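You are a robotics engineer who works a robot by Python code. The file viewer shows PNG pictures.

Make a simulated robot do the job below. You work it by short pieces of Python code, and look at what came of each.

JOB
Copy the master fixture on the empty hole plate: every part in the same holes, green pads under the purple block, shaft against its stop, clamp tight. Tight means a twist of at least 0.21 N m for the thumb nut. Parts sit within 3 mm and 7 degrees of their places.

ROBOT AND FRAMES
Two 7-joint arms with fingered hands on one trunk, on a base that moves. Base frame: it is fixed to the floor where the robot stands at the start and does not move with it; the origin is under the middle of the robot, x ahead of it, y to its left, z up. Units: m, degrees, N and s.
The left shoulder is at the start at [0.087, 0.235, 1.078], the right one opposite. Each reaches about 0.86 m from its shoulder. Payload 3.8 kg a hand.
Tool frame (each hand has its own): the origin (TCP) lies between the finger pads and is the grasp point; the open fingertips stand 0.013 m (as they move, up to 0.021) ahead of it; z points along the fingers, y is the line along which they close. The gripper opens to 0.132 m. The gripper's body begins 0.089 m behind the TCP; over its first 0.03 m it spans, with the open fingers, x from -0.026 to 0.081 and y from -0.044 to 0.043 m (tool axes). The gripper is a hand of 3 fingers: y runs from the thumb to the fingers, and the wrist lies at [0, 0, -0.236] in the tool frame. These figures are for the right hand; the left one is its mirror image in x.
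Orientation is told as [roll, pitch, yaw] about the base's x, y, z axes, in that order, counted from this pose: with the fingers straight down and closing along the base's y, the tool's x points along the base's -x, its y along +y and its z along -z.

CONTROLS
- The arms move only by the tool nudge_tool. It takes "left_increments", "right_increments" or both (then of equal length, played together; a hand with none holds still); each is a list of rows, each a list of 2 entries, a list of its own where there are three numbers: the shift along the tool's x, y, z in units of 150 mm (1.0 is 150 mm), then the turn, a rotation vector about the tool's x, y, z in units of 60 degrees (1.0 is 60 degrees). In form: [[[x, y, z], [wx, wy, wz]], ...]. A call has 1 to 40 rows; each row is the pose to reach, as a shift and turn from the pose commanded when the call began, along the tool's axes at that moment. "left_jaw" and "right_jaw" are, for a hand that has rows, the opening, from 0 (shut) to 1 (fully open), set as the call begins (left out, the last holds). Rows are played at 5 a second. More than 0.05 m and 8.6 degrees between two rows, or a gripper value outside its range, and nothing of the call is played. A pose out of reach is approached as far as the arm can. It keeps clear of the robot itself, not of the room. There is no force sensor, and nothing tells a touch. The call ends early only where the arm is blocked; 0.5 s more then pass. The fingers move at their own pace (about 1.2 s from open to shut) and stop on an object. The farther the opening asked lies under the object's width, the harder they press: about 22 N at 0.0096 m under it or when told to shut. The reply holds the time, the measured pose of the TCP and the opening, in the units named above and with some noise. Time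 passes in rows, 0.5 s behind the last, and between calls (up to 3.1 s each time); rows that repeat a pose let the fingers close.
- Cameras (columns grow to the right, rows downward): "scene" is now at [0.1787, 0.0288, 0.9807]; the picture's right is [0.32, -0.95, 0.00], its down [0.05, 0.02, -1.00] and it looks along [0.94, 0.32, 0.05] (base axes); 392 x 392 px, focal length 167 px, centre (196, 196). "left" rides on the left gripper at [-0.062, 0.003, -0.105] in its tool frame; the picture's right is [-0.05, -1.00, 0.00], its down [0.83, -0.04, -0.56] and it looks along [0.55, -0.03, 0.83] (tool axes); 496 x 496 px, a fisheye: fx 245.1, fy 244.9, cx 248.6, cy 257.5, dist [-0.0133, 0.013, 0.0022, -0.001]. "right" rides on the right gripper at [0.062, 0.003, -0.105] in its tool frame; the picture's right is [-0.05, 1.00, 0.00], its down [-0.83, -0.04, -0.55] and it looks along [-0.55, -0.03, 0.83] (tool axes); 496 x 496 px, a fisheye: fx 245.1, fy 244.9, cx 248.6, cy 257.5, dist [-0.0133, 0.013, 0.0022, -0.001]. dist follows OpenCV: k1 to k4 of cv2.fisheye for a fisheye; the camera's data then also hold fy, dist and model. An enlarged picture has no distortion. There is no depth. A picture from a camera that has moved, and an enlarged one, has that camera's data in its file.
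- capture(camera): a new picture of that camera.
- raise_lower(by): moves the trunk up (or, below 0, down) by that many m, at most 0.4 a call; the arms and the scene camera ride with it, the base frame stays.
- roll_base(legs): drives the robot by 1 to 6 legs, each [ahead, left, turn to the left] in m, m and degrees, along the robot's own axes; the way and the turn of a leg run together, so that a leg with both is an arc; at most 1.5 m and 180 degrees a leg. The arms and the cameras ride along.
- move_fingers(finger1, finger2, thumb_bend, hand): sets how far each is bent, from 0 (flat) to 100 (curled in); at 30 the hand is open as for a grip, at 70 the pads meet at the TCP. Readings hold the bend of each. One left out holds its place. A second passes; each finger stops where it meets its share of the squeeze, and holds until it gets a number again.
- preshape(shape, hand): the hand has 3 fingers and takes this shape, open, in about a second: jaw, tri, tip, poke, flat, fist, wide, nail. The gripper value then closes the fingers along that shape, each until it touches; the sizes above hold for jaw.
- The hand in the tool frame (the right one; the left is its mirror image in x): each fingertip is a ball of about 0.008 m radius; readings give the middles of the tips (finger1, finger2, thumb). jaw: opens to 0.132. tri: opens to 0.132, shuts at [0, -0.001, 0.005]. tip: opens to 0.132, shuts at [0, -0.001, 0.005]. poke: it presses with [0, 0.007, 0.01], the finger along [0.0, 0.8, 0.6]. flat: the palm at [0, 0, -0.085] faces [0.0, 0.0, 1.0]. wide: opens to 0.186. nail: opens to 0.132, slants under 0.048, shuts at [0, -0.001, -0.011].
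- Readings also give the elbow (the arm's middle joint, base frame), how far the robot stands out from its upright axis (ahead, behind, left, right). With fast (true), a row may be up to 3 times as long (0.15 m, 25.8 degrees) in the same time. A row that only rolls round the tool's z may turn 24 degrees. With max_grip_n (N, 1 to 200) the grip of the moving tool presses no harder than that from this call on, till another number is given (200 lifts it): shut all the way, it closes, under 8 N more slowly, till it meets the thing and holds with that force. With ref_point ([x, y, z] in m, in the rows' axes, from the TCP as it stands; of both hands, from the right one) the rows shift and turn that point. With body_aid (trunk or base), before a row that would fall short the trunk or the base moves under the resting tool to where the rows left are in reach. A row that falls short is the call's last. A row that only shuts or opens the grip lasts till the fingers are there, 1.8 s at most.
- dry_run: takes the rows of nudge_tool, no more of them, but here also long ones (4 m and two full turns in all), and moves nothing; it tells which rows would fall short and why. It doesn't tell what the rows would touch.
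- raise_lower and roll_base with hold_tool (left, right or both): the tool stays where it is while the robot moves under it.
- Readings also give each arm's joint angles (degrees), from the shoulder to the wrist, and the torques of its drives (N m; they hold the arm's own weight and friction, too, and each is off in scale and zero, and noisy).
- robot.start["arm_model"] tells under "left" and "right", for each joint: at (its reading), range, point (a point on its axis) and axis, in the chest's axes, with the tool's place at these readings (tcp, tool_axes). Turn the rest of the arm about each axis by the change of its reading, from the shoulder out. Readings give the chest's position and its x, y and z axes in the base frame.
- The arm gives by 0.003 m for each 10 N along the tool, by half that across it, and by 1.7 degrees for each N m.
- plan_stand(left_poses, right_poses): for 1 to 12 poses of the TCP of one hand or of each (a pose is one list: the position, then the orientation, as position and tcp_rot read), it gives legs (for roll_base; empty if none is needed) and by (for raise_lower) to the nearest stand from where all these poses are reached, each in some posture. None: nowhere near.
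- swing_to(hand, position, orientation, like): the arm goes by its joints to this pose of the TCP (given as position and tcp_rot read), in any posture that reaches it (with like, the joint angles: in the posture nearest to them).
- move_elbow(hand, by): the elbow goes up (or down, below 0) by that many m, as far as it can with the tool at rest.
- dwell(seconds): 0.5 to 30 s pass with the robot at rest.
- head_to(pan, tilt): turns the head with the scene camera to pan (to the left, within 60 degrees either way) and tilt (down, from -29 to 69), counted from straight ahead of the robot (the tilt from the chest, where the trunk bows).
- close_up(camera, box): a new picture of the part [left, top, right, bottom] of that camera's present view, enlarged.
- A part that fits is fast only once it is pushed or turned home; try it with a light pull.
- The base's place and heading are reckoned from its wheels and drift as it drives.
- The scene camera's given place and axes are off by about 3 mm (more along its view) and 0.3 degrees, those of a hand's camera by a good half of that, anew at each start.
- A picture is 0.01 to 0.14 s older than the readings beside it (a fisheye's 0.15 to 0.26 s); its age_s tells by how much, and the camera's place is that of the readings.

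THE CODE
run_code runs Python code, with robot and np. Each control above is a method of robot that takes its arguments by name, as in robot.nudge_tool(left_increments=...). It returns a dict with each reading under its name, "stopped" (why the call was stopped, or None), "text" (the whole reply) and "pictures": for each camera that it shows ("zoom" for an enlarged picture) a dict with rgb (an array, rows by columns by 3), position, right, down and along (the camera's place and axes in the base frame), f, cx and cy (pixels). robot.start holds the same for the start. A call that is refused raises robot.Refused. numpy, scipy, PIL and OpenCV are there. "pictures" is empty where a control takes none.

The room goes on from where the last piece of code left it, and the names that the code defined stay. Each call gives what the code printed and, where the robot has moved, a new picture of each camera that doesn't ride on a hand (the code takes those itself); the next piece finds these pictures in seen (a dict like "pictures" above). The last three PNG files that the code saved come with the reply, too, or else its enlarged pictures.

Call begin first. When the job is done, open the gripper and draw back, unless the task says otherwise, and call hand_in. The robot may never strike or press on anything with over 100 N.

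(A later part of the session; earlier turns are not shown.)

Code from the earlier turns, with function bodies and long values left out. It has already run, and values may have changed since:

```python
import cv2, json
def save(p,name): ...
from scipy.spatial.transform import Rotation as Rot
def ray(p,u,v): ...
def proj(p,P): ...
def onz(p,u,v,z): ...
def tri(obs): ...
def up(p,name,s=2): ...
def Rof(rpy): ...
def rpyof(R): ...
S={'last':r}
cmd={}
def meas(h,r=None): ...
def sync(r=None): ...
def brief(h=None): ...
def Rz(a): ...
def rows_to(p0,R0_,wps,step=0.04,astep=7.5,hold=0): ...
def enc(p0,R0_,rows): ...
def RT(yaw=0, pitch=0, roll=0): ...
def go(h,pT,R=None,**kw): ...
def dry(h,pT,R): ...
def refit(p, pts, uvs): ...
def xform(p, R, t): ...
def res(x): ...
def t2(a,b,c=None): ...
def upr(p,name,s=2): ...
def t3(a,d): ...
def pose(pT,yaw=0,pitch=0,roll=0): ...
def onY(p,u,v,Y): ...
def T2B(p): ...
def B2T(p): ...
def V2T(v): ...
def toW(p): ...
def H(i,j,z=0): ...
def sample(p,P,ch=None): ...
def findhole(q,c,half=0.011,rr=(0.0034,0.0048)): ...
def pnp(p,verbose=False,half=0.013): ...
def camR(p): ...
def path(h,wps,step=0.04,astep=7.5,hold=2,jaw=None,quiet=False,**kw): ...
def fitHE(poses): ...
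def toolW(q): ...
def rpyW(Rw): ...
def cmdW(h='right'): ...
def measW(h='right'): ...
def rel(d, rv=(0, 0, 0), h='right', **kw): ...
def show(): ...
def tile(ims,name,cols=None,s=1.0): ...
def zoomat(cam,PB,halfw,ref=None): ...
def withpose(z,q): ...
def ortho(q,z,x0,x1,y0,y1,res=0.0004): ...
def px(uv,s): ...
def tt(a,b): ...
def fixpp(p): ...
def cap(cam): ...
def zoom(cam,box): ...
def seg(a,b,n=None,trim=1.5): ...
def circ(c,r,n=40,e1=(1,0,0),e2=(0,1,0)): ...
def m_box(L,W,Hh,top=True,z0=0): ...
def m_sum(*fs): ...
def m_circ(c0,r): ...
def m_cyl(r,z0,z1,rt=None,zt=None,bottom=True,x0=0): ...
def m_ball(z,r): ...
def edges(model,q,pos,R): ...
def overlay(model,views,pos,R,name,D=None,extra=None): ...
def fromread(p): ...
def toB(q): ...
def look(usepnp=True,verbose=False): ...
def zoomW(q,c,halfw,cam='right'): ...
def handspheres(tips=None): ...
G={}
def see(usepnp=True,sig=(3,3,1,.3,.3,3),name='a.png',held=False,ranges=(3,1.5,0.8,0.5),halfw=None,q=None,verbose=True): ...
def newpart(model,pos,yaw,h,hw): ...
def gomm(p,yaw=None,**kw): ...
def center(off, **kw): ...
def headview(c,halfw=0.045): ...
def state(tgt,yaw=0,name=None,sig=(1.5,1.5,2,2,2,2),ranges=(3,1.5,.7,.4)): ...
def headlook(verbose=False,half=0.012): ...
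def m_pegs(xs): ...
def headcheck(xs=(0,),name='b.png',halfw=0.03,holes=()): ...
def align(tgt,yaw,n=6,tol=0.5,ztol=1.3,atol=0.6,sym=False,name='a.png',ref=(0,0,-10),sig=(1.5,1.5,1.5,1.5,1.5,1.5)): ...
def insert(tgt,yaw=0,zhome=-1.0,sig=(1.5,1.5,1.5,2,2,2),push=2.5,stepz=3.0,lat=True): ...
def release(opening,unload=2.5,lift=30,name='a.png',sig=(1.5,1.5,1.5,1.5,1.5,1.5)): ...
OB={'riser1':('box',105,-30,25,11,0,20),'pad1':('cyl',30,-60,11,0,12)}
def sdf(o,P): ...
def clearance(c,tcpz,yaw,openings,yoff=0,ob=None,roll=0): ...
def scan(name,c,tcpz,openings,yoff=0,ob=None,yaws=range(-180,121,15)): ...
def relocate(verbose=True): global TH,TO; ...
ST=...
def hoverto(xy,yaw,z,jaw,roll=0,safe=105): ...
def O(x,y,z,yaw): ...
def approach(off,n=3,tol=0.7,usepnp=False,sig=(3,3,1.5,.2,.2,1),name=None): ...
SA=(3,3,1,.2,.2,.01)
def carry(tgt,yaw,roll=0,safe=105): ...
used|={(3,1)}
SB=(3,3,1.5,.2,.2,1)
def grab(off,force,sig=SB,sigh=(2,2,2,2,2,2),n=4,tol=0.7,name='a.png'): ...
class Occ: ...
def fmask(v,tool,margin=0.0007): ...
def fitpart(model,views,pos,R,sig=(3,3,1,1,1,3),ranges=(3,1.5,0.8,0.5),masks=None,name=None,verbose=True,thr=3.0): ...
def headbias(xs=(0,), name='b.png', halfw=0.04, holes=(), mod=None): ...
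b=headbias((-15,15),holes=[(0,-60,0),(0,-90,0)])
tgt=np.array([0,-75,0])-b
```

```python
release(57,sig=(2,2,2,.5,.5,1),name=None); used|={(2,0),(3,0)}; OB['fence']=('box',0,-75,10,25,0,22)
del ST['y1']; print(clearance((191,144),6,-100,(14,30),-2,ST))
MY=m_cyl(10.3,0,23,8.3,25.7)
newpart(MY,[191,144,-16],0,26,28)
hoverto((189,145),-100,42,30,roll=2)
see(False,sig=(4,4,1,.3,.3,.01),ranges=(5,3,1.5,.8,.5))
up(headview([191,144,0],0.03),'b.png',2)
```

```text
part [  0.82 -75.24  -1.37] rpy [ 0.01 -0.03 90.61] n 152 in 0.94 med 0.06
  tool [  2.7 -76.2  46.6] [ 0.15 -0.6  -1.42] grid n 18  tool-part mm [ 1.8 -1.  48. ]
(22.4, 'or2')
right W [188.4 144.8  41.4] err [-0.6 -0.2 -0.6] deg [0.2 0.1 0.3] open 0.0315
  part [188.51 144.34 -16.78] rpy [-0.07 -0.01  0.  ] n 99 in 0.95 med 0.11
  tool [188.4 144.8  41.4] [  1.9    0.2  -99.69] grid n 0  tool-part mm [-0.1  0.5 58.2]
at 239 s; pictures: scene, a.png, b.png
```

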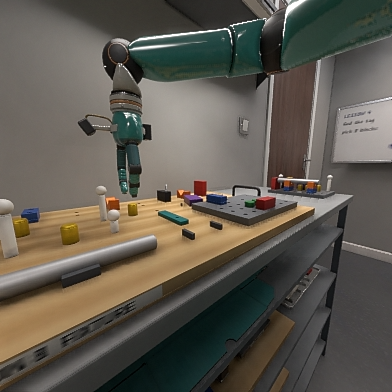

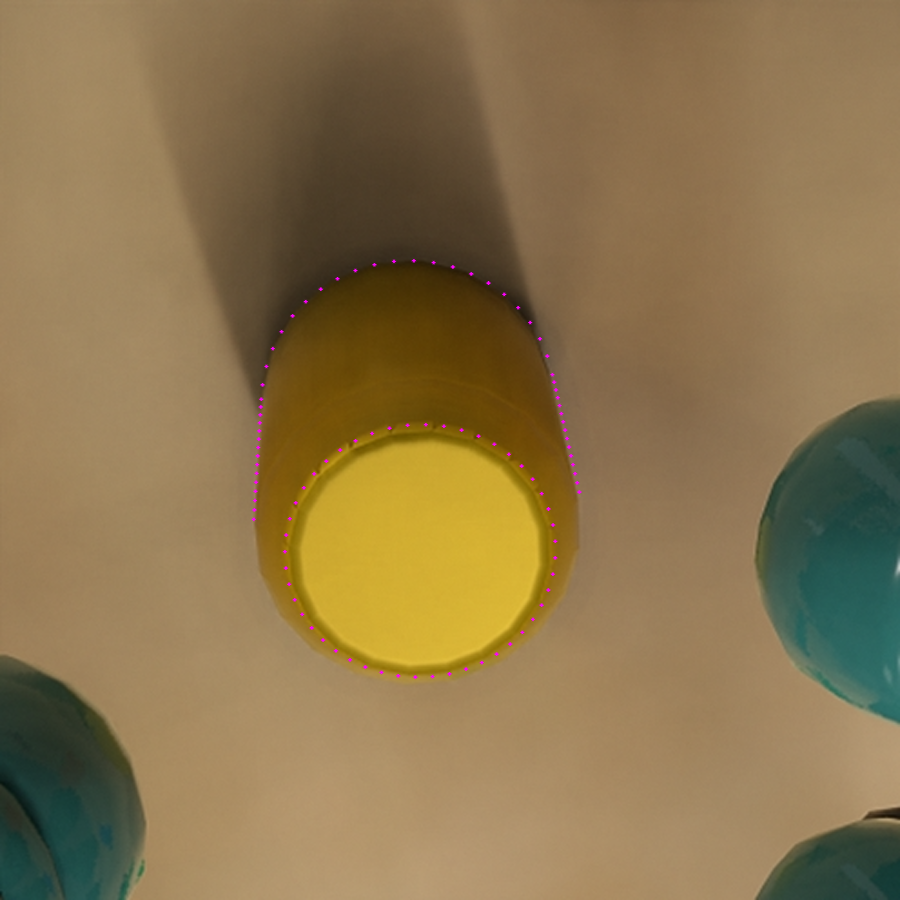

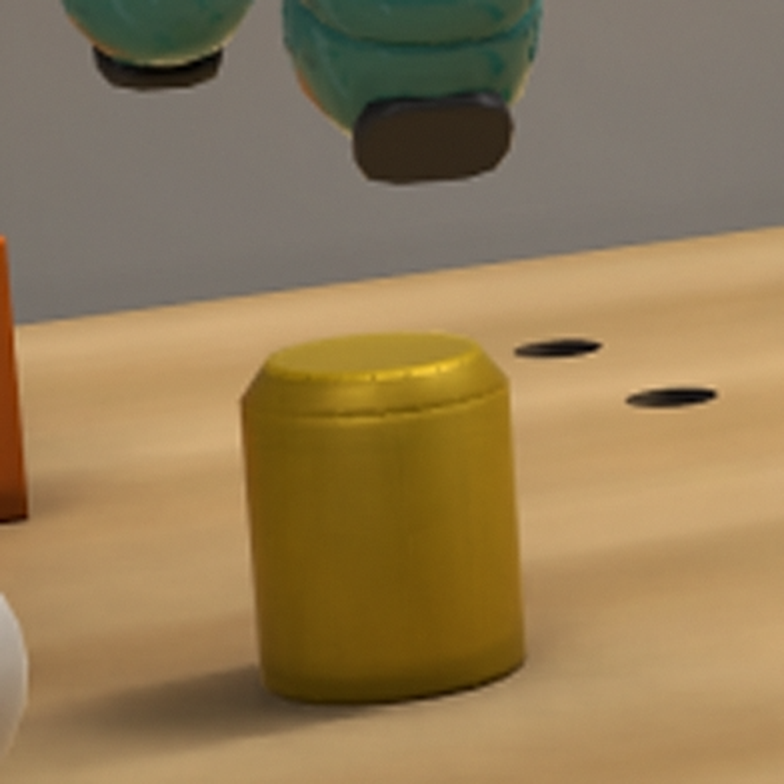

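```python
MY=m_cyl(10.1,0,22.3,7.4,25.8); G['model']=MY
see(False,sig=(2,2,2,.2,.2,.01),name=None)
grab(O(-1.0,-2.7,23,-100),10,sig=SA,sigh=(2,2,2,2,2,.01),name=None)
rel((0,0,8),step=0.002,quiet=True)
see(False,held=True,sig=(2,2,2,2,2,.01),name=None)
carry((60,-60,30),-152,roll=2)
SY=(1.5,1.5,1,1.5,1.5,.01)
align([60,-60,14],0,sym=True,atol=1.2,sig=SY,name='a.png',tol=0.7)
b=headbias(holes=[(60,-60,0)])
```

```text
part [188.47 144.52 -16.34] rpy [-0.05 -0.01  0.  ] n 97 in 1.00 med 0.04
  tool [188.4 144.8  41.4] [  1.9    0.2  -99.69] grid n 0  tool-part mm [-0.1  0.3 57.8]
  approach err [-0.  -0.   0.5] meas-cmd z -1.0
right W [188.1 144.8   6.8] err [ 1.  -0.9 -0.9] deg [0.2 0.1 0.3] open 0.0107
[[0.0113, 0.0126, 0.0047], [-0.0118, 0.0121, 0.005], [0.0002, -0.0151, 0.0036]]
  part [189.74 143.02 -16.72] rpy [-0.06 -0.02  0.  ] n 67 in 0.91 med 0.06
  tool [188.1 144.8   6.8] [  1.9    0.2  -99.69] grid n 0  tool-part mm [-1.6  1.8 23.5]
  part [189.89 143.47  -8.02] rpy [ 0.78 -1.4  -0.01] n 71 in 1.00 med 0.05
  tool [187.6 144.7  15.2] [  1.9    0.2  -99.69] grid n 0  tool-part mm [-2.3  1.3 23.2]
  opening 0.0106
  part [190.19 142.74   0.78] rpy [ 0.12 -1.15  0.  ] n 70 in 1.00 med 0.04
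  tool [187.9 144.2  23.8] [  1.9    0.2  -99.69] grid n 0  tool-part mm [-2.3  1.5 23. ]
right W [ 61.9 -57.8  52.5] err [ 2.  -0.6 -0.5] deg [-0.1  0.2  0.1] open 0.0106
 it 0 err mm [ -1.14  -2.09 -15.31] deg [ 0.84  0.36 -0.  ] grid 18
 it 1 err mm [-0.06  0.03 -2.87] deg [ 1.04  0.02 -0.  ] grid 17
 it 2 err mm [ 0.23  0.78 -0.23] deg [ 1.64 -0.34  0.  ] grid 18
 it 3 err mm [0.86 0.66 0.06] deg [ 0.79 -0.43  0.  ] grid 18
 it 4 err mm [ 0.52 -0.39  0.09] deg [ 0.98 -1.02  0.  ] grid 18
  head shift [0.69 0.42 0.91] along ray 1.17 rest [ 0.25  0.21 -0.15] bias [0.55 0.34 0.99]
at 252 s; pictures: scene, a.png, b.png
```

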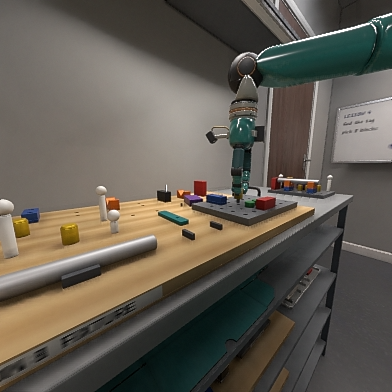

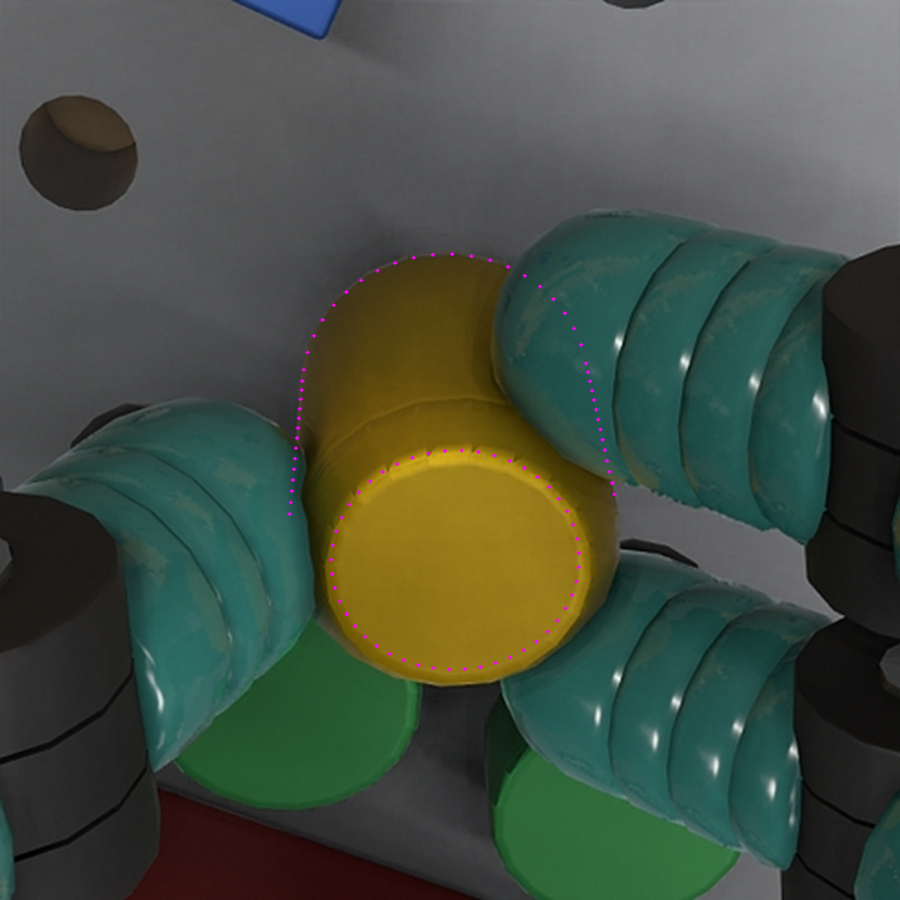

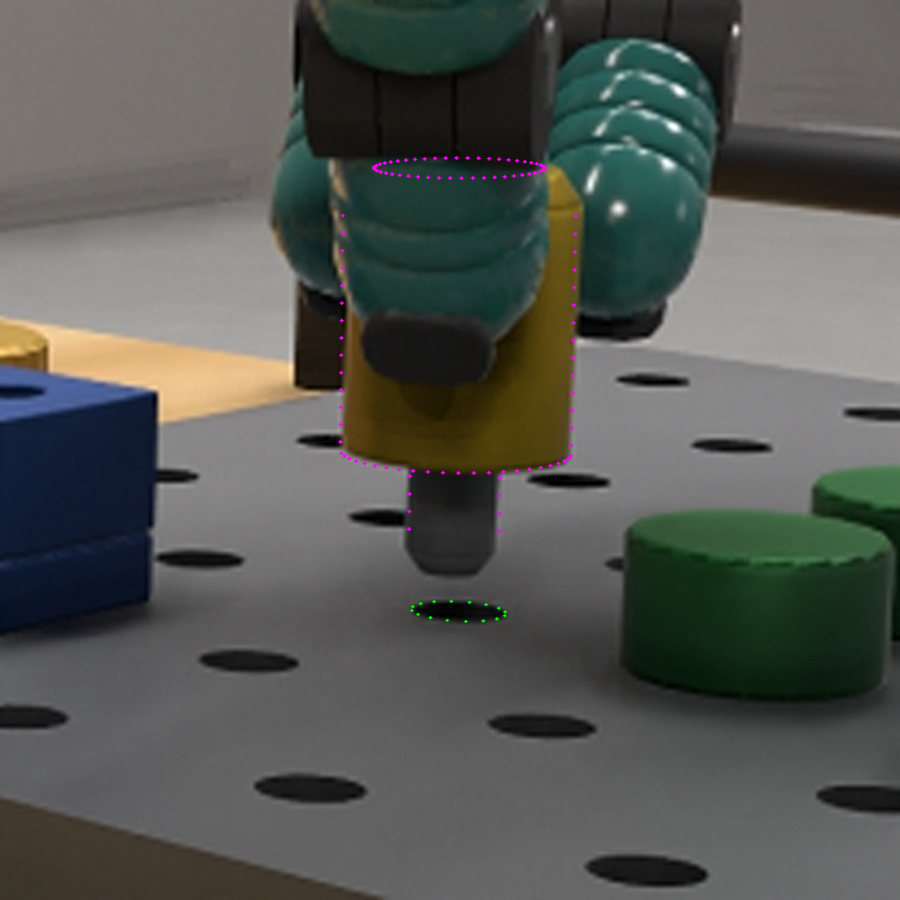

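```python
SY=(1.5,1.5,.5,.3,.3,.01)
print(rpyW(cmdW()[1]))
tgt=np.array([60,-60,0])-b
align(tgt+[0,0,12.5],0,sym=True,atol=3,sig=SY,name=None,tol=0.55)
left=insert(tgt,0,zhome=0,sig=SY)
if abs(left)<1.5:
    release(23,sig=(2,2,2,.3,.3,.01)); used|={(2,2)}; OB['pin22']=('cyl',60,-60,10.5,0,26)
```

```text
[   0.70732865    1.07051253 -152.01207698]
 it 0 err mm [-0.04 -0.76 -2.42] deg [ 1.   -1.05  0.  ] grid 18
 it 1 err mm [-0.93  0.1  -0.39] deg [ 1.   -1.05  0.  ] grid 17
 it 2 err mm [-0.25  0.75 -0.35] deg [ 1.   -1.05  0.  ] grid 18
 it 3 err mm [ 0.61  0.06 -0.25] deg [ 1.02 -1.1   0.  ] grid 18
 it 4 err mm [ 0.06 -0.75 -0.22] deg [ 1.01 -1.11  0.  ] grid 18
 it 5 err mm [0.65 0.12 0.84] deg [ 1.03 -1.17  0.  ] grid 18
 it 6 err mm [-0.04  0.75  0.83] deg [ 1.05 -1.22  0.  ] grid 18
  part-tgt [ 0.25 -0.57 11.7 ] rpy [ -1.6  -0.1 -52.3] tool-part [-0.1  2.3 22.4] tool-cmd [-0.1  0.5 -0.9] grid 18 tq [6.03, -0.13, 5.83, -1.06]
  part-tgt [-0.33  0.17  9.8 ] rpy [ -1.6  -0.1 -52.2] tool-part [-0.1  2.3 22.4] tool-cmd [-0.5  1.   0.1] grid 18 tq [5.92, 0.38, 5.59, -1.02]
  part-tgt [-0.38  0.09  6.59] rpy [ -1.7  -0.  -52.3] tool-part [-0.1  2.2 22.3] tool-cmd [-0.7  1.  -0.1] grid 17 tq [6.32, -0.26, 5.42, -1.02]
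  part-tgt [-0.43  0.08  4.14] rpy [ -1.7   0.  -52.3] tool-part [-0.1  2.2 22.3] tool-cmd [-0.9  1.   0.4] grid 17 tq [6.63, -0.36, 5.42, -0.95]
  part-tgt [0.6  0.34 1.39] rpy [ -1.8  -0.  -52.2] tool-part [-0.2  2.3 22.3] tool-cmd [-0.1  1.3  0.6] grid 15 tq [6.29, 0.17, 5.89, -1.1]
  part-tgt [0.43 0.22 0.2 ] rpy [ -1.8   0.  -52.2] tool-part [ 0.1  2.1 22.2] tool-cmd [0.2 1.1 1.8] grid 15 tq [6.33, -0.2, 4.94, -1.42]
 end: left 0.2 load 2.7 slip 0.2
  part [ 59.56 -60.42  -0.5 ] rpy [ -1.72   0.09 -52.25] n 96 in 0.83 med 0.08
  tool [ 60.4 -60.2  51.2] [   0.89    1.09 -151.99] grid n 16  tool-part mm [ 0.8  0.2 51.7]
at 265 s; pictures: scene, a.png
```

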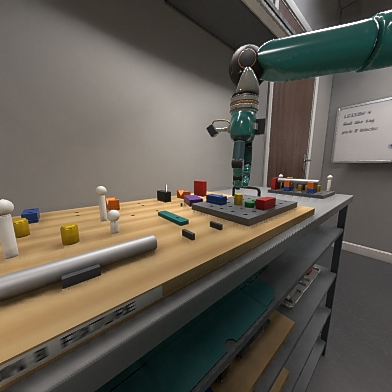

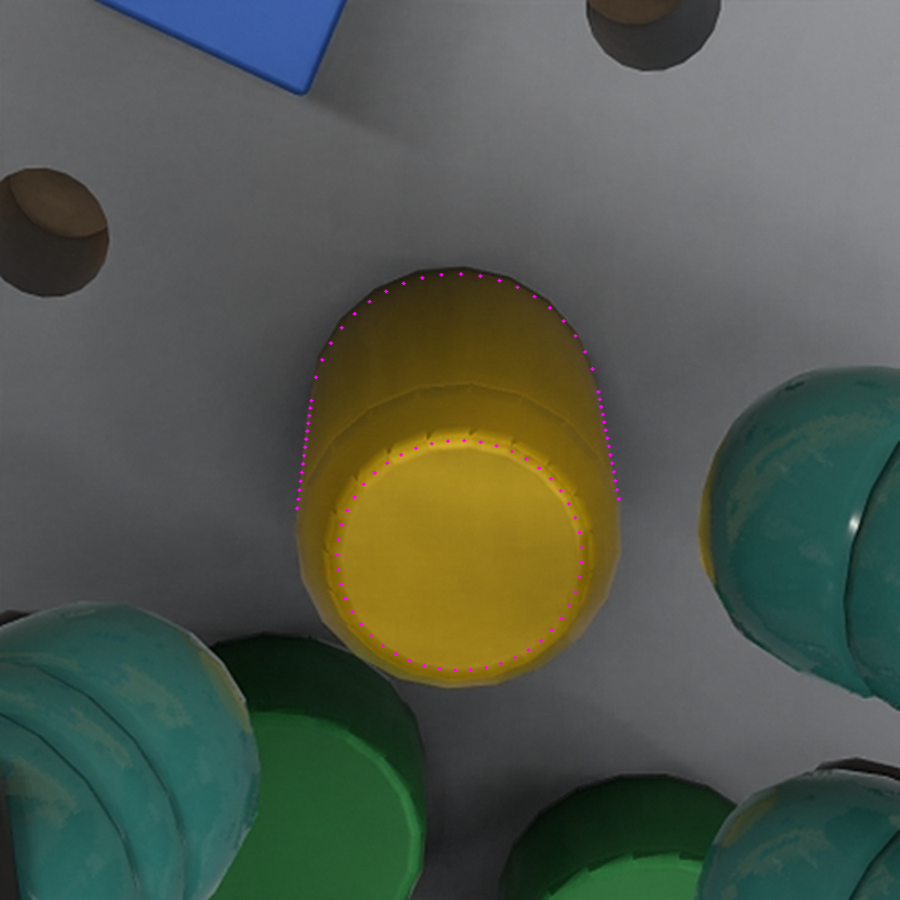

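```python
scan('pin32',(60,-90),23,(11,21),-2,OB,range(-145,-100,5))
def fetch_round(key,xy,model,h,hw,yaw,tcp,force,jaw,yoff=-2.3,roll=2,hover=None):
    ST.pop(key,None); print('clearance',clearance(xy,tcp-16,yaw,(10,jaw),yoff,ST))
    newpart(model,[*xy,-16],0,h,hw)
    hoverto(np.array(xy)+O(-1,yoff,0,yaw)[:2],yaw,hover or h+16,jaw,roll=roll)
    see(False,sig=(4,4,1,.2,.2,.01),ranges=(5,3,1.5,.8,.5),name=None)
    grab(O(-1.0,yoff,tcp,yaw),force,sig=SA,sigh=(2,2,2,.5,.5,.01),name='c.png')
    rel((0,0,8),step=0.002,quiet=True)
    see(False,held=True,sig=(2,2,2,.5,.5,.01),name=None)
fetch_round('y2',(111,261),MY,26,28,-90,23.5,10,30)
carry((60,-90,34),-128,roll=2)
align([60,-90,14],0,sym=True,atol=3,sig=SY,name='a.png',tol=0.8)
b=headbias(holes=[(60,-90,0)])
```

```text
pin32 -145:-2 -140:0 -135:2 -130:3 -125:2 -120:0 -115:-0 -110:-1 -105:-1
clearance (29.2, 'post2')
right W [109.  260.   43.3] err [ 0.3 -2.   1.3] deg [-0.1 -0.4  0.2] open 0.0292
  part [111.28 259.16 -16.13] rpy [ 0.02 -0.02 -0.  ] n 96 in 0.98 med 0.05
  tool [109.  260.   43.3] [  2.4   -0.1  -89.79] grid n 0  tool-part mm [-2.3  0.8 59.5]
  approach err [-0.3  1.3  2.2] meas-cmd z 3.0
  approach err [ 0.6  0.7 -0. ] meas-cmd z 2.1
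  approach err [-0.9  0.5 -1. ] meas-cmd z 0.9
  approach err [-0.1 -0.  -0.5] meas-cmd z 1.1
right W [109.4 259.9   6.3] err [ 0.4 -0.8  1. ] deg [-0.1 -0.3  0.2] open 0.0113
[[0.0119, 0.0144, 0.0051], [-0.0118, 0.0117, 0.0051], [0.0007, -0.0138, 0.004]]
  part [112.25 259.84 -16.37] rpy [ 0.08 -0.05 -0.  ] n 68 in 0.97 med 0.06
  tool [109.4 259.9   6.3] [  2.3   -0.1  -89.79] grid n 0  tool-part mm [-2.8  0.1 22.7]
  part [112.23 261.09  -9.97] rpy [ 0.1   0.14 -0.  ] n 69 in 0.88 med 0.06
  tool [109.4 261.1  12.6] [  2.3   -0.1  -89.79] grid n 0  tool-part mm [-2.8 -0.  22.6]
  opening 0.011
  part [111.49 259.81  -1.29] rpy [ 0.11  0.29 -0.  ] n 68 in 0.91 med 0.05
  tool [108.7 259.8  21.3] [  2.3   -0.1  -89.79] grid n 0  tool-part mm [-2.7  0.  22.6]
right W [ 57.1 -86.7  57.4] err [-0.8  1.7  0.8] deg [-0.2  0.3  0. ] open 0.011
 it 0 err mm [  1.09  -2.67 -21.22] deg [-0.41 -0.77  0.  ] grid 16
 it 1 err mm [0.02 0.53 1.09] deg [-0.51 -0.8   0.  ] grid 19
  head shift [0.78 0.51 1.19] along ray 1.53 rest [ 0.25  0.2  -0.15] bias [0.5  0.64 1.31]
at 284 s; pictures: scene, c.png, a.png, b.png
```

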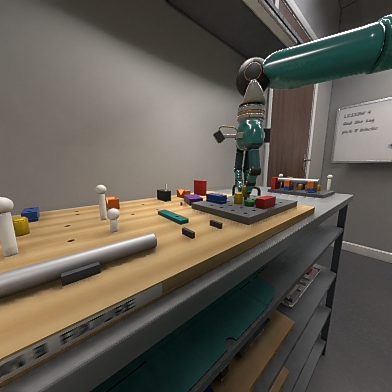

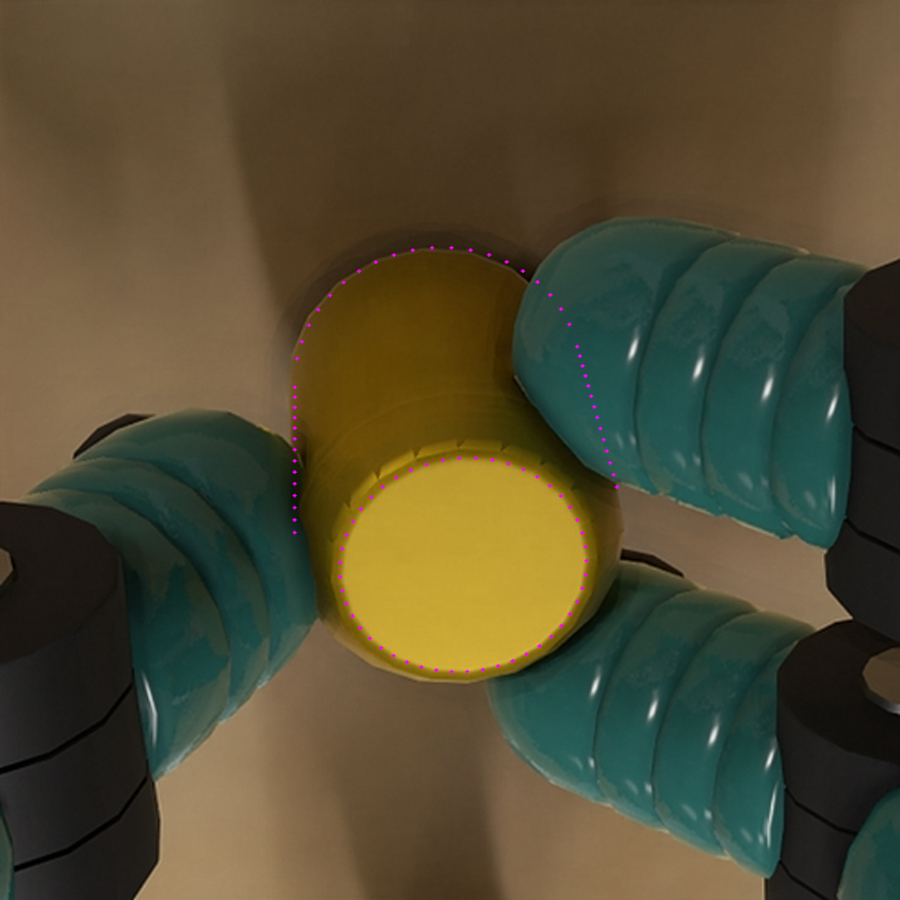

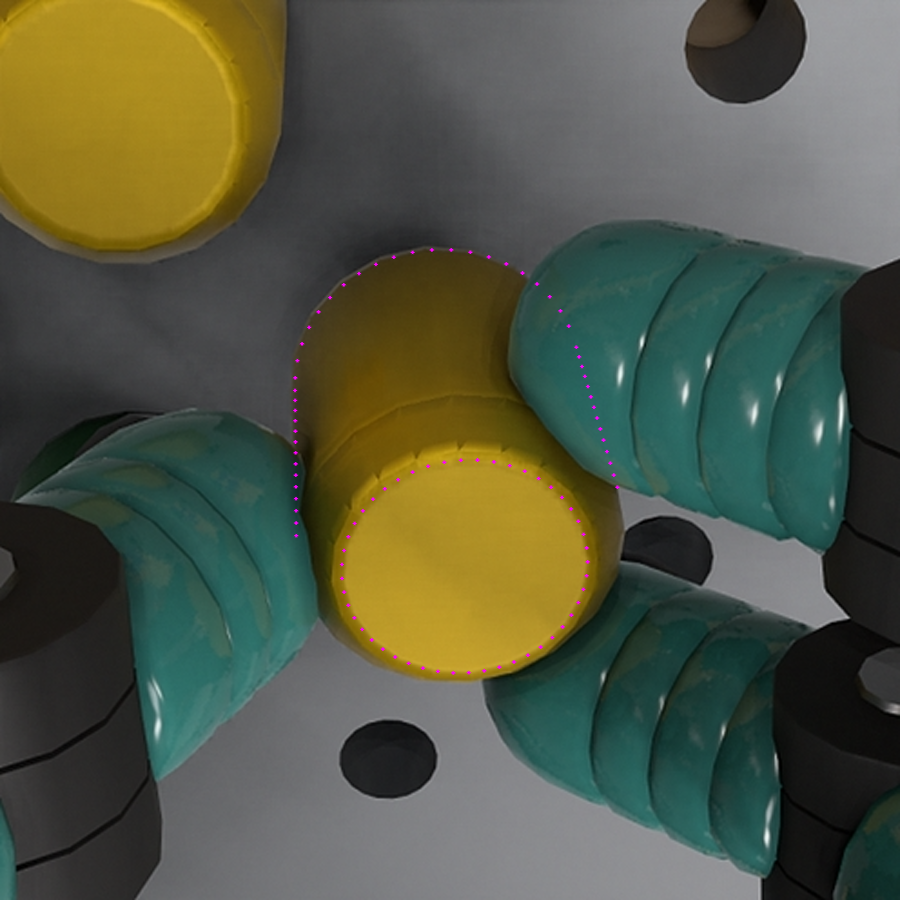

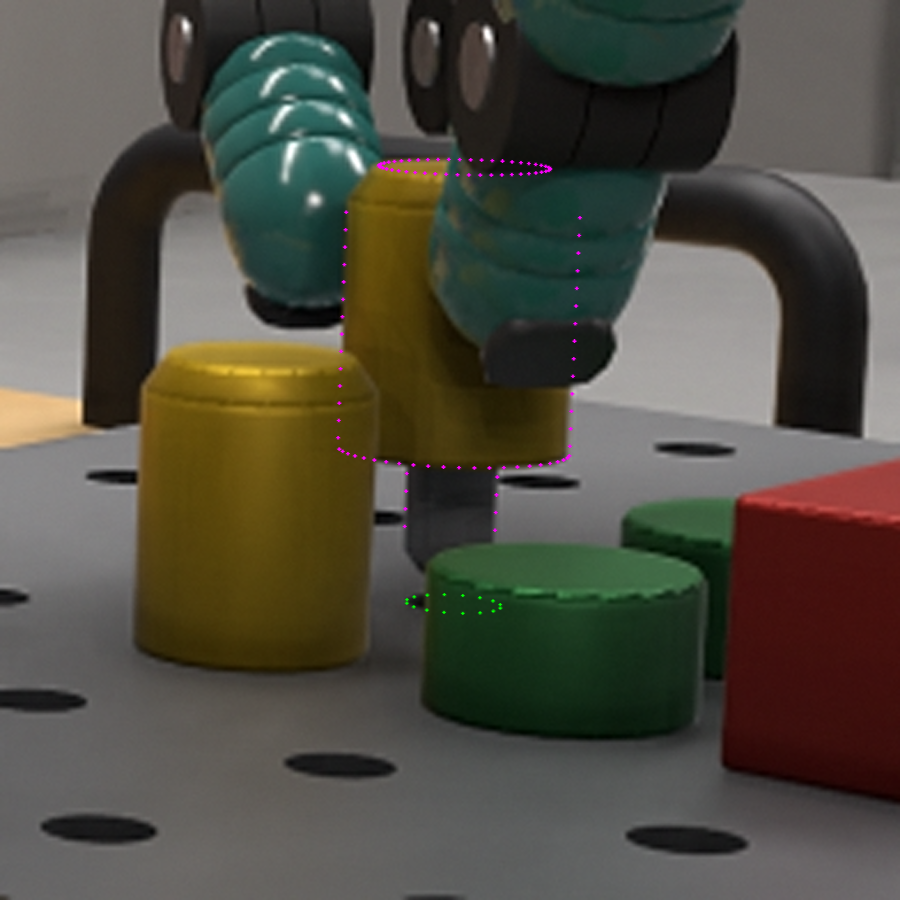

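```python
tgt=np.array([60,-90,0])-b
align(tgt+[0,0,13.5],0,sym=True,atol=3,sig=SY,name=None,tol=0.7)
left=insert(tgt,0,zhome=0,sig=SY,push=2.2)
assert abs(left)<1.5
release(21,sig=(2,2,2,.3,.3,.01),name='d.png'); used|={(3,2)}; OB['pin32']=('cyl',60,-90,10.5,0,26)
scan('pin11',(30,-30),23,(11,21),-2,OB,range(-95,-55,5))
fetch_round('y3',(191,319),MY,26,28,-90,23.5,10,30)
carry((30,-30,34),-76,roll=2)
align([30,-30,14],0,sym=True,atol=3,sig=SY,name='a.png',tol=0.8)
b=headbias(holes=[(30,-30,0)])
```

```text
it 0 err mm [-0.45 -0.16 -0.68] deg [-0.53 -0.85  0.  ] grid 19
  part-tgt [ 0.57  0.07 14.15] rpy [ -0.1   1.1 -38.2] tool-part [-1.8  1.6 22.7] tool-cmd [-0.2  1.5 -0.5] grid 19 tq [5.58, 2.55, 6.02, -1.17]
  part-tgt [ 0.01 -0.74 11.79] rpy [ -0.1   1.  -38.2] tool-part [-1.8  1.6 22.7] tool-cmd [-0.5  0.7  0.2] grid 19 tq [6.08, 1.48, 5.71, -1.08]
  part-tgt [-0.09  0.04  8.49] rpy [ -0.    1.  -38.2] tool-part [-1.8  1.6 22.6] tool-cmd [-0.7  1.2 -0.2] grid 20 tq [5.41, 1.62, 5.31, -0.94]
  part-tgt [-0.05 -0.07  5.72] rpy [  0.    1.1 -38.2] tool-part [-1.8  1.5 22.6] tool-cmd [-0.7  1.   0. ] grid 20 tq [5.25, 1.72, 5.55, -1.22]
  part-tgt [ 0.11 -0.07  3.45] rpy [  0.1   1.1 -38.2] tool-part [-1.8  1.6 22.6] tool-cmd [-0.5  1.1  0.7] grid 20 tq [5.24, 1.87, 5.42, -1.46]
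  part-tgt [-0.18  0.04  0.07] rpy [  0.1   1.1 -38.2] tool-part [-1.7  1.6 22.6] tool-cmd [-0.7  1.2  0.3] grid 20 tq [5.43, 1.99, 5.44, -1.02]
  part-tgt [-0.22  0.08 -0.09] rpy [  0.1   1.  -38.2] tool-part [-1.7  1.7 22.6] tool-cmd [-0.7  1.3  1.2] grid 20 tq [4.91, 2.62, 4.79, -0.83]
  part-tgt [-0.29 -0.15 -0.53] rpy [  0.2   0.9 -38.2] tool-part [-1.5  1.8 22.5] tool-cmd [-0.7  1.2  1.7] grid 20 tq [4.16, 1.89, 4.08, -0.79]
  part-tgt [-0.27 -0.13 -0.53] rpy [  0.2   0.9 -38.2] tool-part [-1.5  1.8 22.4] tool-cmd [-0.8  1.2  2.6] grid 20 tq [3.84, 2.0, 3.78, -0.69]
 end: left -0.5 load 3.1 slip 0.3
  part [ 59.76 -90.76  -1.78] rpy [  0.21   0.77 -38.22] n 97 in 0.93 med 0.09
  tool [ 57.7 -90.3  51.1] [   1.91   -0.27 -127.98] grid n 20  tool-part mm [-2.1  0.5 52.9]
pin11 -95:-2 -90:-0 -85:2 -80:4 -75:5 -70:3 -65:1 -60:-1
clearance (0.2, 'post2')
right W [188.9 319.8  41.3] err [ 0.2 -0.2 -0.7] deg [0.1 0.  0.3] open 0.0302
  part [191.25 317.31 -16.06] rpy [ 0.02 -0.02 -0.  ] n 96 in 1.00 med 0.04
  tool [188.9 319.8  41.3] [  2.     0.1  -89.69] grid n 0  tool-part mm [-2.4  2.5 57.4]
  approach err [-0.3  0.5  2.8] meas-cmd z 0.7
  approach err [0.4 0.1 1. ] meas-cmd z 1.2
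  approach err [-0.4 -0.6  1.2] meas-cmd z 2.5
  approach err [-0.2 -0.9 -0.4] meas-cmd z 1.6
right W [187.  318.1   6.7] err [-1.9 -0.9  1.6] deg [ 0.1 -0.1  0.4] open 0.0108
[[0.0118, 0.0149, 0.005], [-0.0125, 0.0122, 0.0052], [0.0004, -0.0134, 0.0039]]
  part [190.78 318.29 -16.1 ] rpy [ 0.07 -0.09 -0.  ] n 68 in 0.82 med 0.07
  tool [187.  318.1   6.7] [  2.1    0.1  -89.59] grid n 0  tool-part mm [-3.8 -0.2 22.8]
  part [191.52 318.2  -10.53] rpy [ 0.01  0.07 -0.  ] n 70 in 0.87 med 0.06
  tool [187.9 317.7  11.9] [  2.1    0.1  -89.59] grid n 0  tool-part mm [-3.6 -0.5 22.5]
  opening 0.0108
  part [190.49 319.38  -4.16] rpy [-0.09  0.19 -0.  ] n 70 in 0.91 med 0.04
  tool [187.  318.9  18.2] [  2.1    0.1  -89.59] grid n 0  tool-part mm [-3.5 -0.4 22.4]
right W [ 24.8 -34.1  56.3] err [-1.9 -2.9 -0.1] deg [-0.2  0.1  0.2] open 0.0097
 it 0 err mm [  2.49   1.97 -19.45] deg [ 0.53 -0.54  0.  ] grid 19
 it 1 err mm [ 1.19 -0.27 -0.66] deg [ 0.43 -0.51  0.  ] grid 17
 it 2 err mm [-0.05 -0.76 -0.48] deg [ 0.42 -0.54  0.  ] grid 18
  head shift [-0.15 -0.11  1.29] along ray 1.51 rest [-0.3  -0.22  0.05] bias [-0.35  0.5   1.39]
at 313 s; pictures: scene, c.png, a.png, b.png
```

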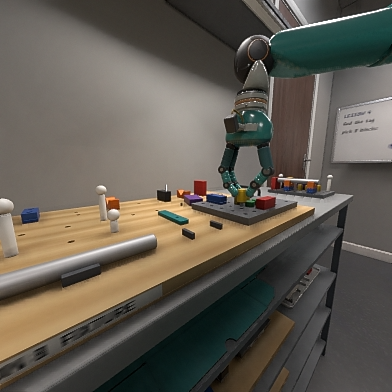

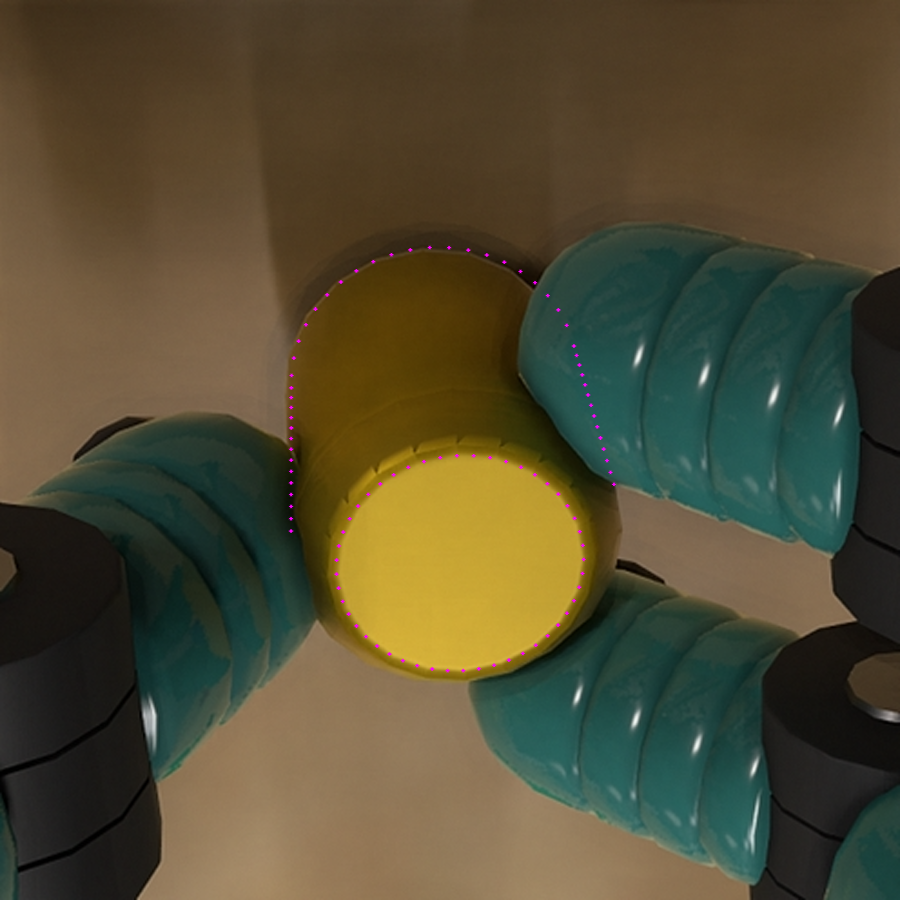

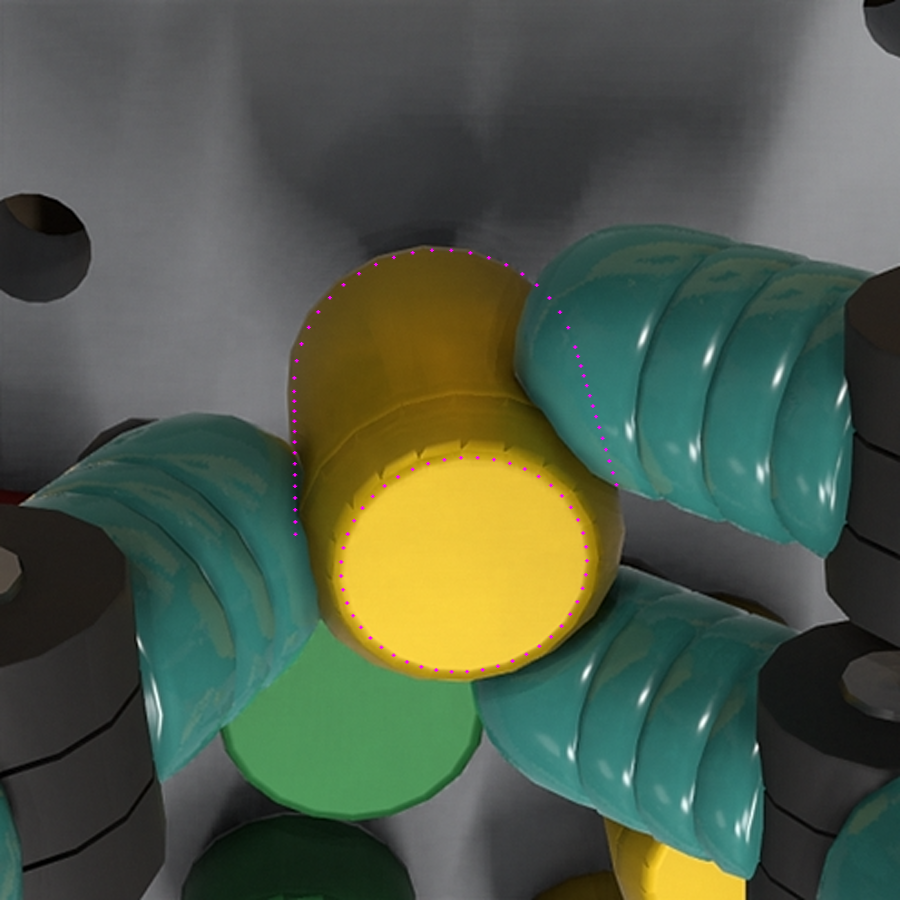

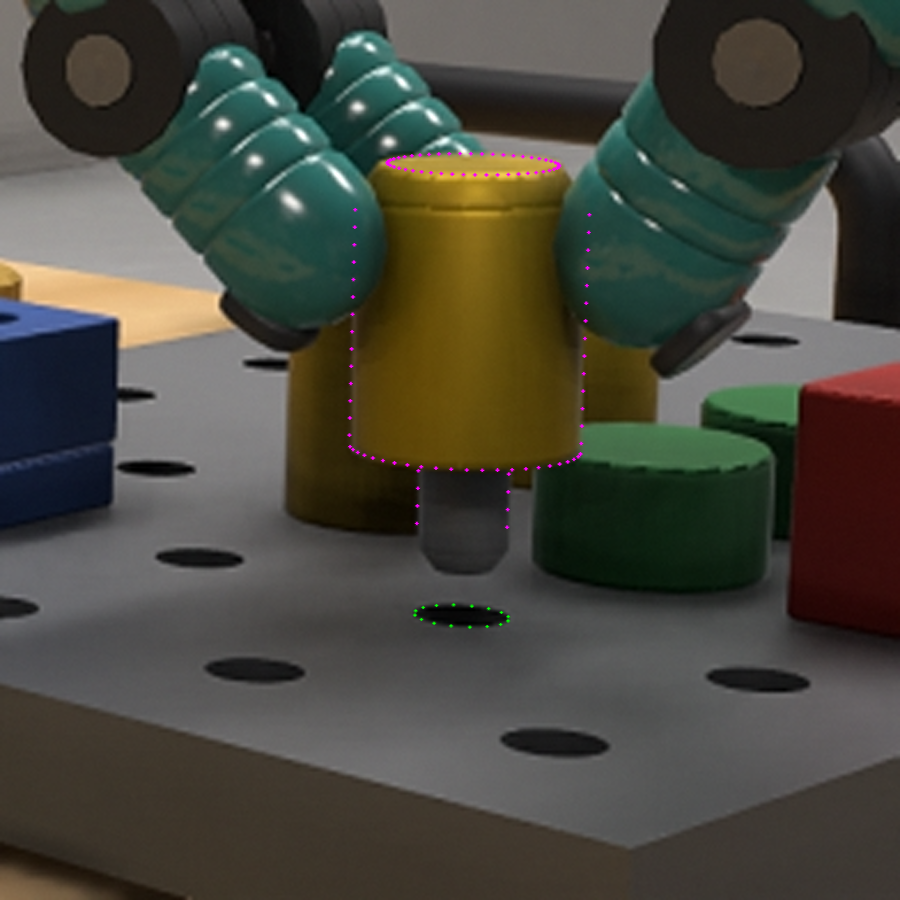

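```python
tgt=np.array([30,-30,0])-b
align(tgt+[0,0,13],0,sym=True,atol=3,sig=SY,name=None,tol=0.7)
left=insert(tgt,0,zhome=0,sig=SY,push=2.2)
assert abs(left)<1.5
release(21,sig=(2,2,2,.3,.3,.01),name='c.png'); used|={(1,1)}; OB['pin11']=('cyl',30,-30,10.5,0,26)
ST.pop('short'); print(clearance((111,203),16,-100,(10,30),-2,ST))
def m_post(zb,rb=9.4,rs=5.9): return m_sum(m_ball(zb,rb),m_cyl(rs,0,max(zb-22,6)))
newpart(m_post(28),[111,203,-16],0,36,32)
hoverto((109,204),-100,56,30,roll=2)
see(False,sig=(4,4,1,.2,.2,.01),ranges=(5,3,1.5,.8,.5))
up(headview([111,203,3],0.03),'b.png',2)
```

```text
it 0 err mm [ 0.38 -1.3  -2.87] deg [ 0.39 -0.58  0.  ] grid 18
 it 1 err mm [ 0.25  0.21 -0.76] deg [ 0.34 -0.65  0.  ] grid 18
  part-tgt [-0.23 -0.08 13.8 ] rpy [-0.1  0.8 13.8] tool-part [-3.1 -1.3 22.3] tool-cmd [-2.4 -1.2 -0.2] grid 18 tq [5.47, 3.83, 5.26, -1.25]
  part-tgt [ 0.23  0.53 11.28] rpy [-0.1  0.8 13.8] tool-part [-3.1 -1.4 22.2] tool-cmd [-2.  -0.7  0.2] grid 18 tq [5.11, 3.77, 4.88, -0.94]
  part-tgt [0.68 1.07 7.32] rpy [-0.1  0.9 13.8] tool-part [-3.  -1.3 22.2] tool-cmd [-1.3  0.1 -0.8] grid 18 tq [5.68, 3.02, 5.32, -1.13]
  part-tgt [0.61 0.94 6.03] rpy [-0.1  0.8 13.8] tool-part [-3.  -1.3 22.2] tool-cmd [-1.1  0.4  0.9] grid 18 tq [5.17, 3.17, 5.5, -1.02]
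  part-tgt [0.37 0.34 1.32] rpy [-0.2  0.8 13.8] tool-part [-3.  -1.  22.3] tool-cmd [-1.1  0.5 -0.7] grid 18 tq [5.21, 3.58, 5.55, -1.09]
  part-tgt [ 0.3  -0.08 -0.16] rpy [-0.2  0.7 13.8] tool-part [-3.  -0.8 22.2] tool-cmd [-1.   0.4  0. ] grid 17 tq [4.73, 3.69, 4.07, -1.06]
  part-tgt [ 0.23 -0.12 -0.22] rpy [-0.2  0.7 13.8] tool-part [-2.9 -0.8 22.2] tool-cmd [-1.   0.3  0.9] grid 18 tq [4.76, 3.36, 3.99, -1.0]
  part-tgt [ 0.35 -0.29 -0.56] rpy [-0.2  0.6 13.8] tool-part [-2.9 -0.6 22. ] tool-cmd [-0.7  0.3  1.5] grid 18 tq [4.19, 2.28, 3.72, -0.81]
  part-tgt [ 0.44 -0.41 -0.83] rpy [-0.2  0.5 13.8] tool-part [-2.8 -0.4 21.9] tool-cmd [-0.4  0.3  2. ] grid 18 tq [3.97, 1.79, 2.9, -0.68]
 end: left -0.8 load 2.3 slip 0.4
  part [ 30.18 -30.61  -1.88] rpy [-0.16  0.45 13.8 ] n 89 in 0.99 med 0.07
  tool [ 26.5 -29.7  49.8] [  1.85  -0.17 -75.78] grid n 19  tool-part mm [-3.7  0.9 51.7]
(4.6, 'post1')
right W [106.8 204.6  56.7] err [-2.2  0.6  0.7] deg [-0.2  0.1  0.2] open 0.0289
  part [110.34 203.19 -15.76] rpy [0.   0.01 0.  ] n 76 in 0.97 med 0.06
  tool [106.8 204.6  56.7] [  1.9   -0.2  -99.79] grid n 0  tool-part mm [-3.5  1.4 72.5]
at 328 s; pictures: scene, c.png, a.png, b.png
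```

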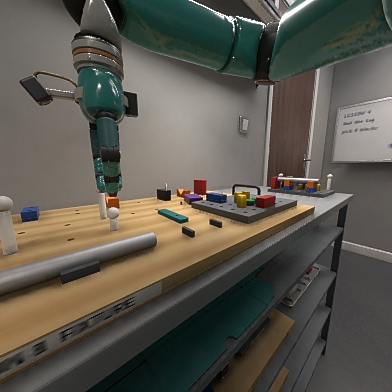

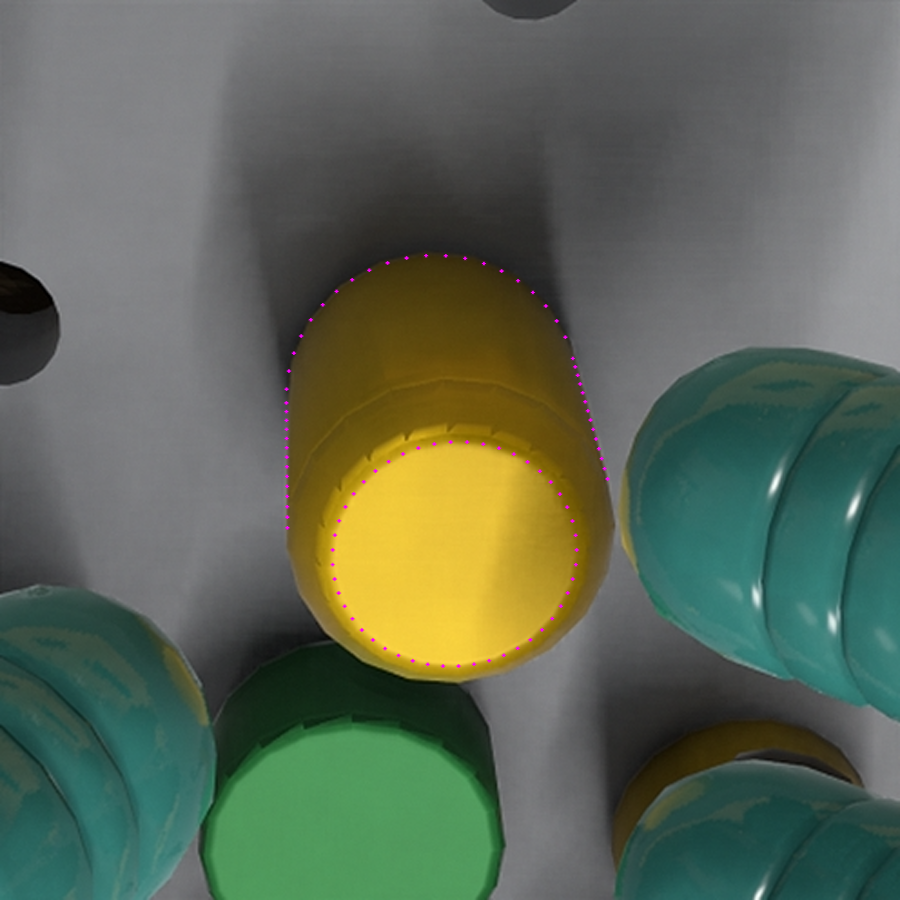

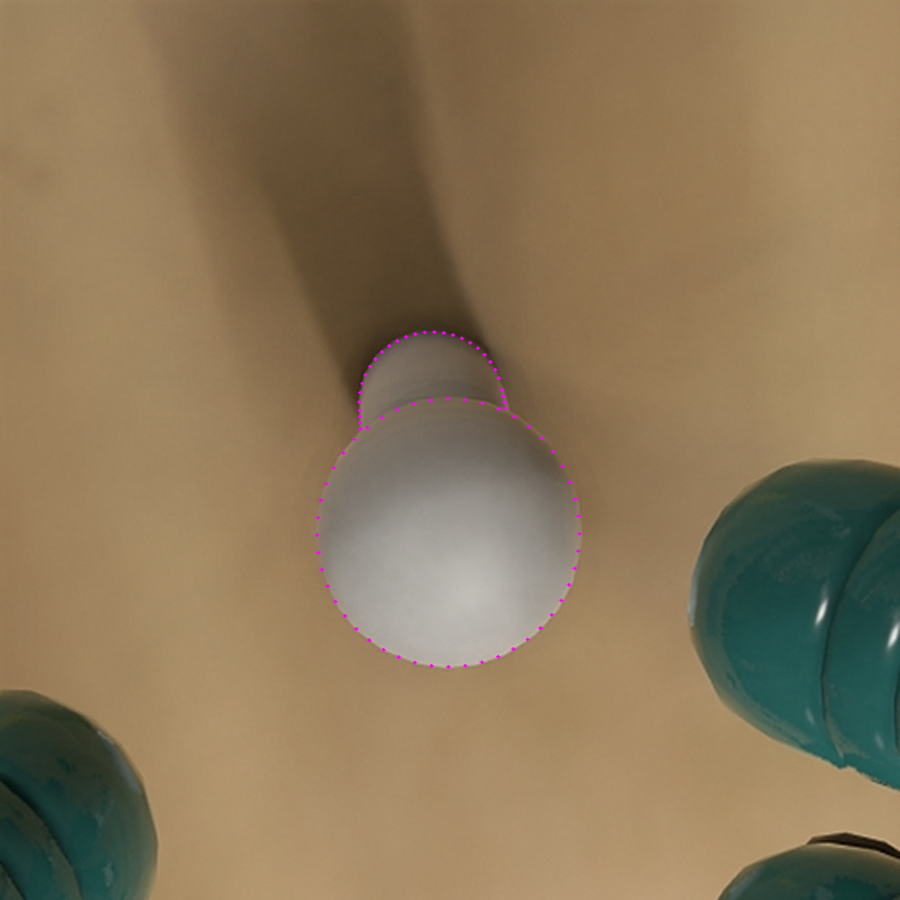

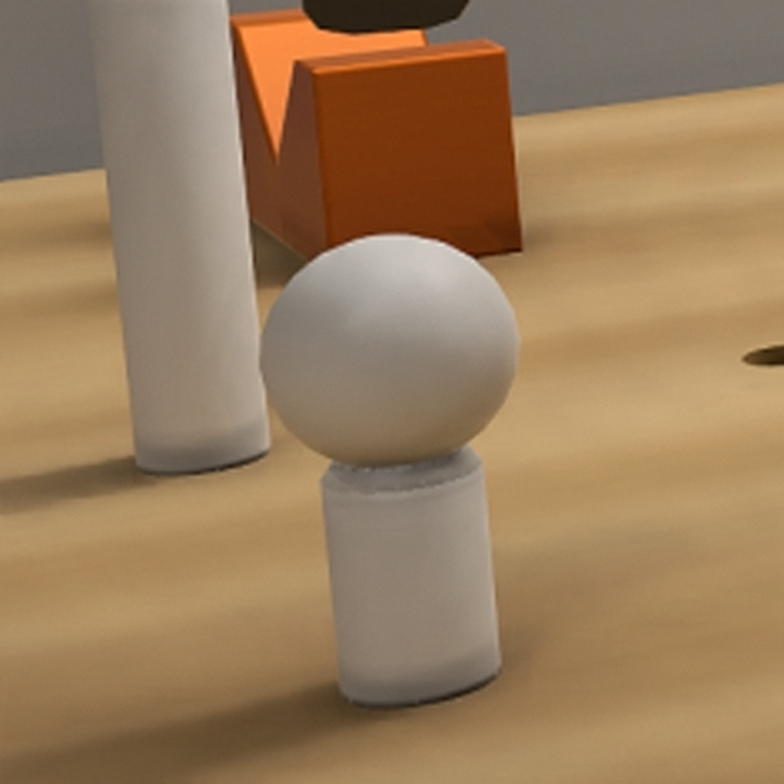

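```python
print(clearance((111,203),16,-120,(8,28),-2,ST))
path('right',[(cmd['right'][0],RT(-120,0,2))],jaw=27/132,quiet=True)
see(False,sig=SA,name=None)
grab(O(-0.6,-2.8,32,-120),9,sig=SA,sigh=(2,2,2,1,1,.01),name='c.png')
rel((0,0,8),step=0.002,quiet=True)
see(False,held=True,sig=(2,2,1,2,2,.01),name=None)
```

```text
(11.6, 'post1')
  part [109.81 202.46 -15.39] rpy [-0.    0.02 -0.  ] n 77 in 0.96 med 0.09
  tool [107.3 203.3  56. ] [   1.9    -0.2  -120.09] grid n 0  tool-part mm [-2.6  0.9 71.4]
  approach err [-0.5 -0.8  0.7] meas-cmd z 0.6
  approach err [-0.6 -1.   0.3] meas-cmd z 0.7
  approach err [-0.1 -0.4 -0.2] meas-cmd z -0.0
right W [107.5 204.3  16.5] err [-2.3 -1.1 -0. ] deg [-0.1  0.2  0. ] open 0.0105
[[0.0115, 0.0122, 0.0056], [-0.0123, 0.0127, 0.0048], [-0.0006, -0.0137, 0.0038]]
  part [109.3  202.56 -15.16] rpy [-0.02  0.07 -0.  ] n 46 in 0.96 med 0.05
  tool [107.5 204.3  16.5] [   1.9    -0.2  -119.99] grid n 0  tool-part mm [-1.8  1.8 31.7]
  part [110.76 202.72  -8.42] rpy [-0.03  0.04 -0.  ] n 46 in 0.98 med 0.04
  tool [108.9 204.6  23.3] [   1.9    -0.2  -119.99] grid n 0  tool-part mm [-1.9  1.9 31.7]
  opening 0.0105
  part [110.5  203.28  -1.65] rpy [ 0.32 -0.09 -0.  ] n 47 in 0.98 med 0.03
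  tool [108.6 204.9  30.1] [   1.9    -0.2  -119.99] grid n 0  tool-part mm [-1.9  1.7 31.8]
at 338 s; pictures: scene, c.png
```

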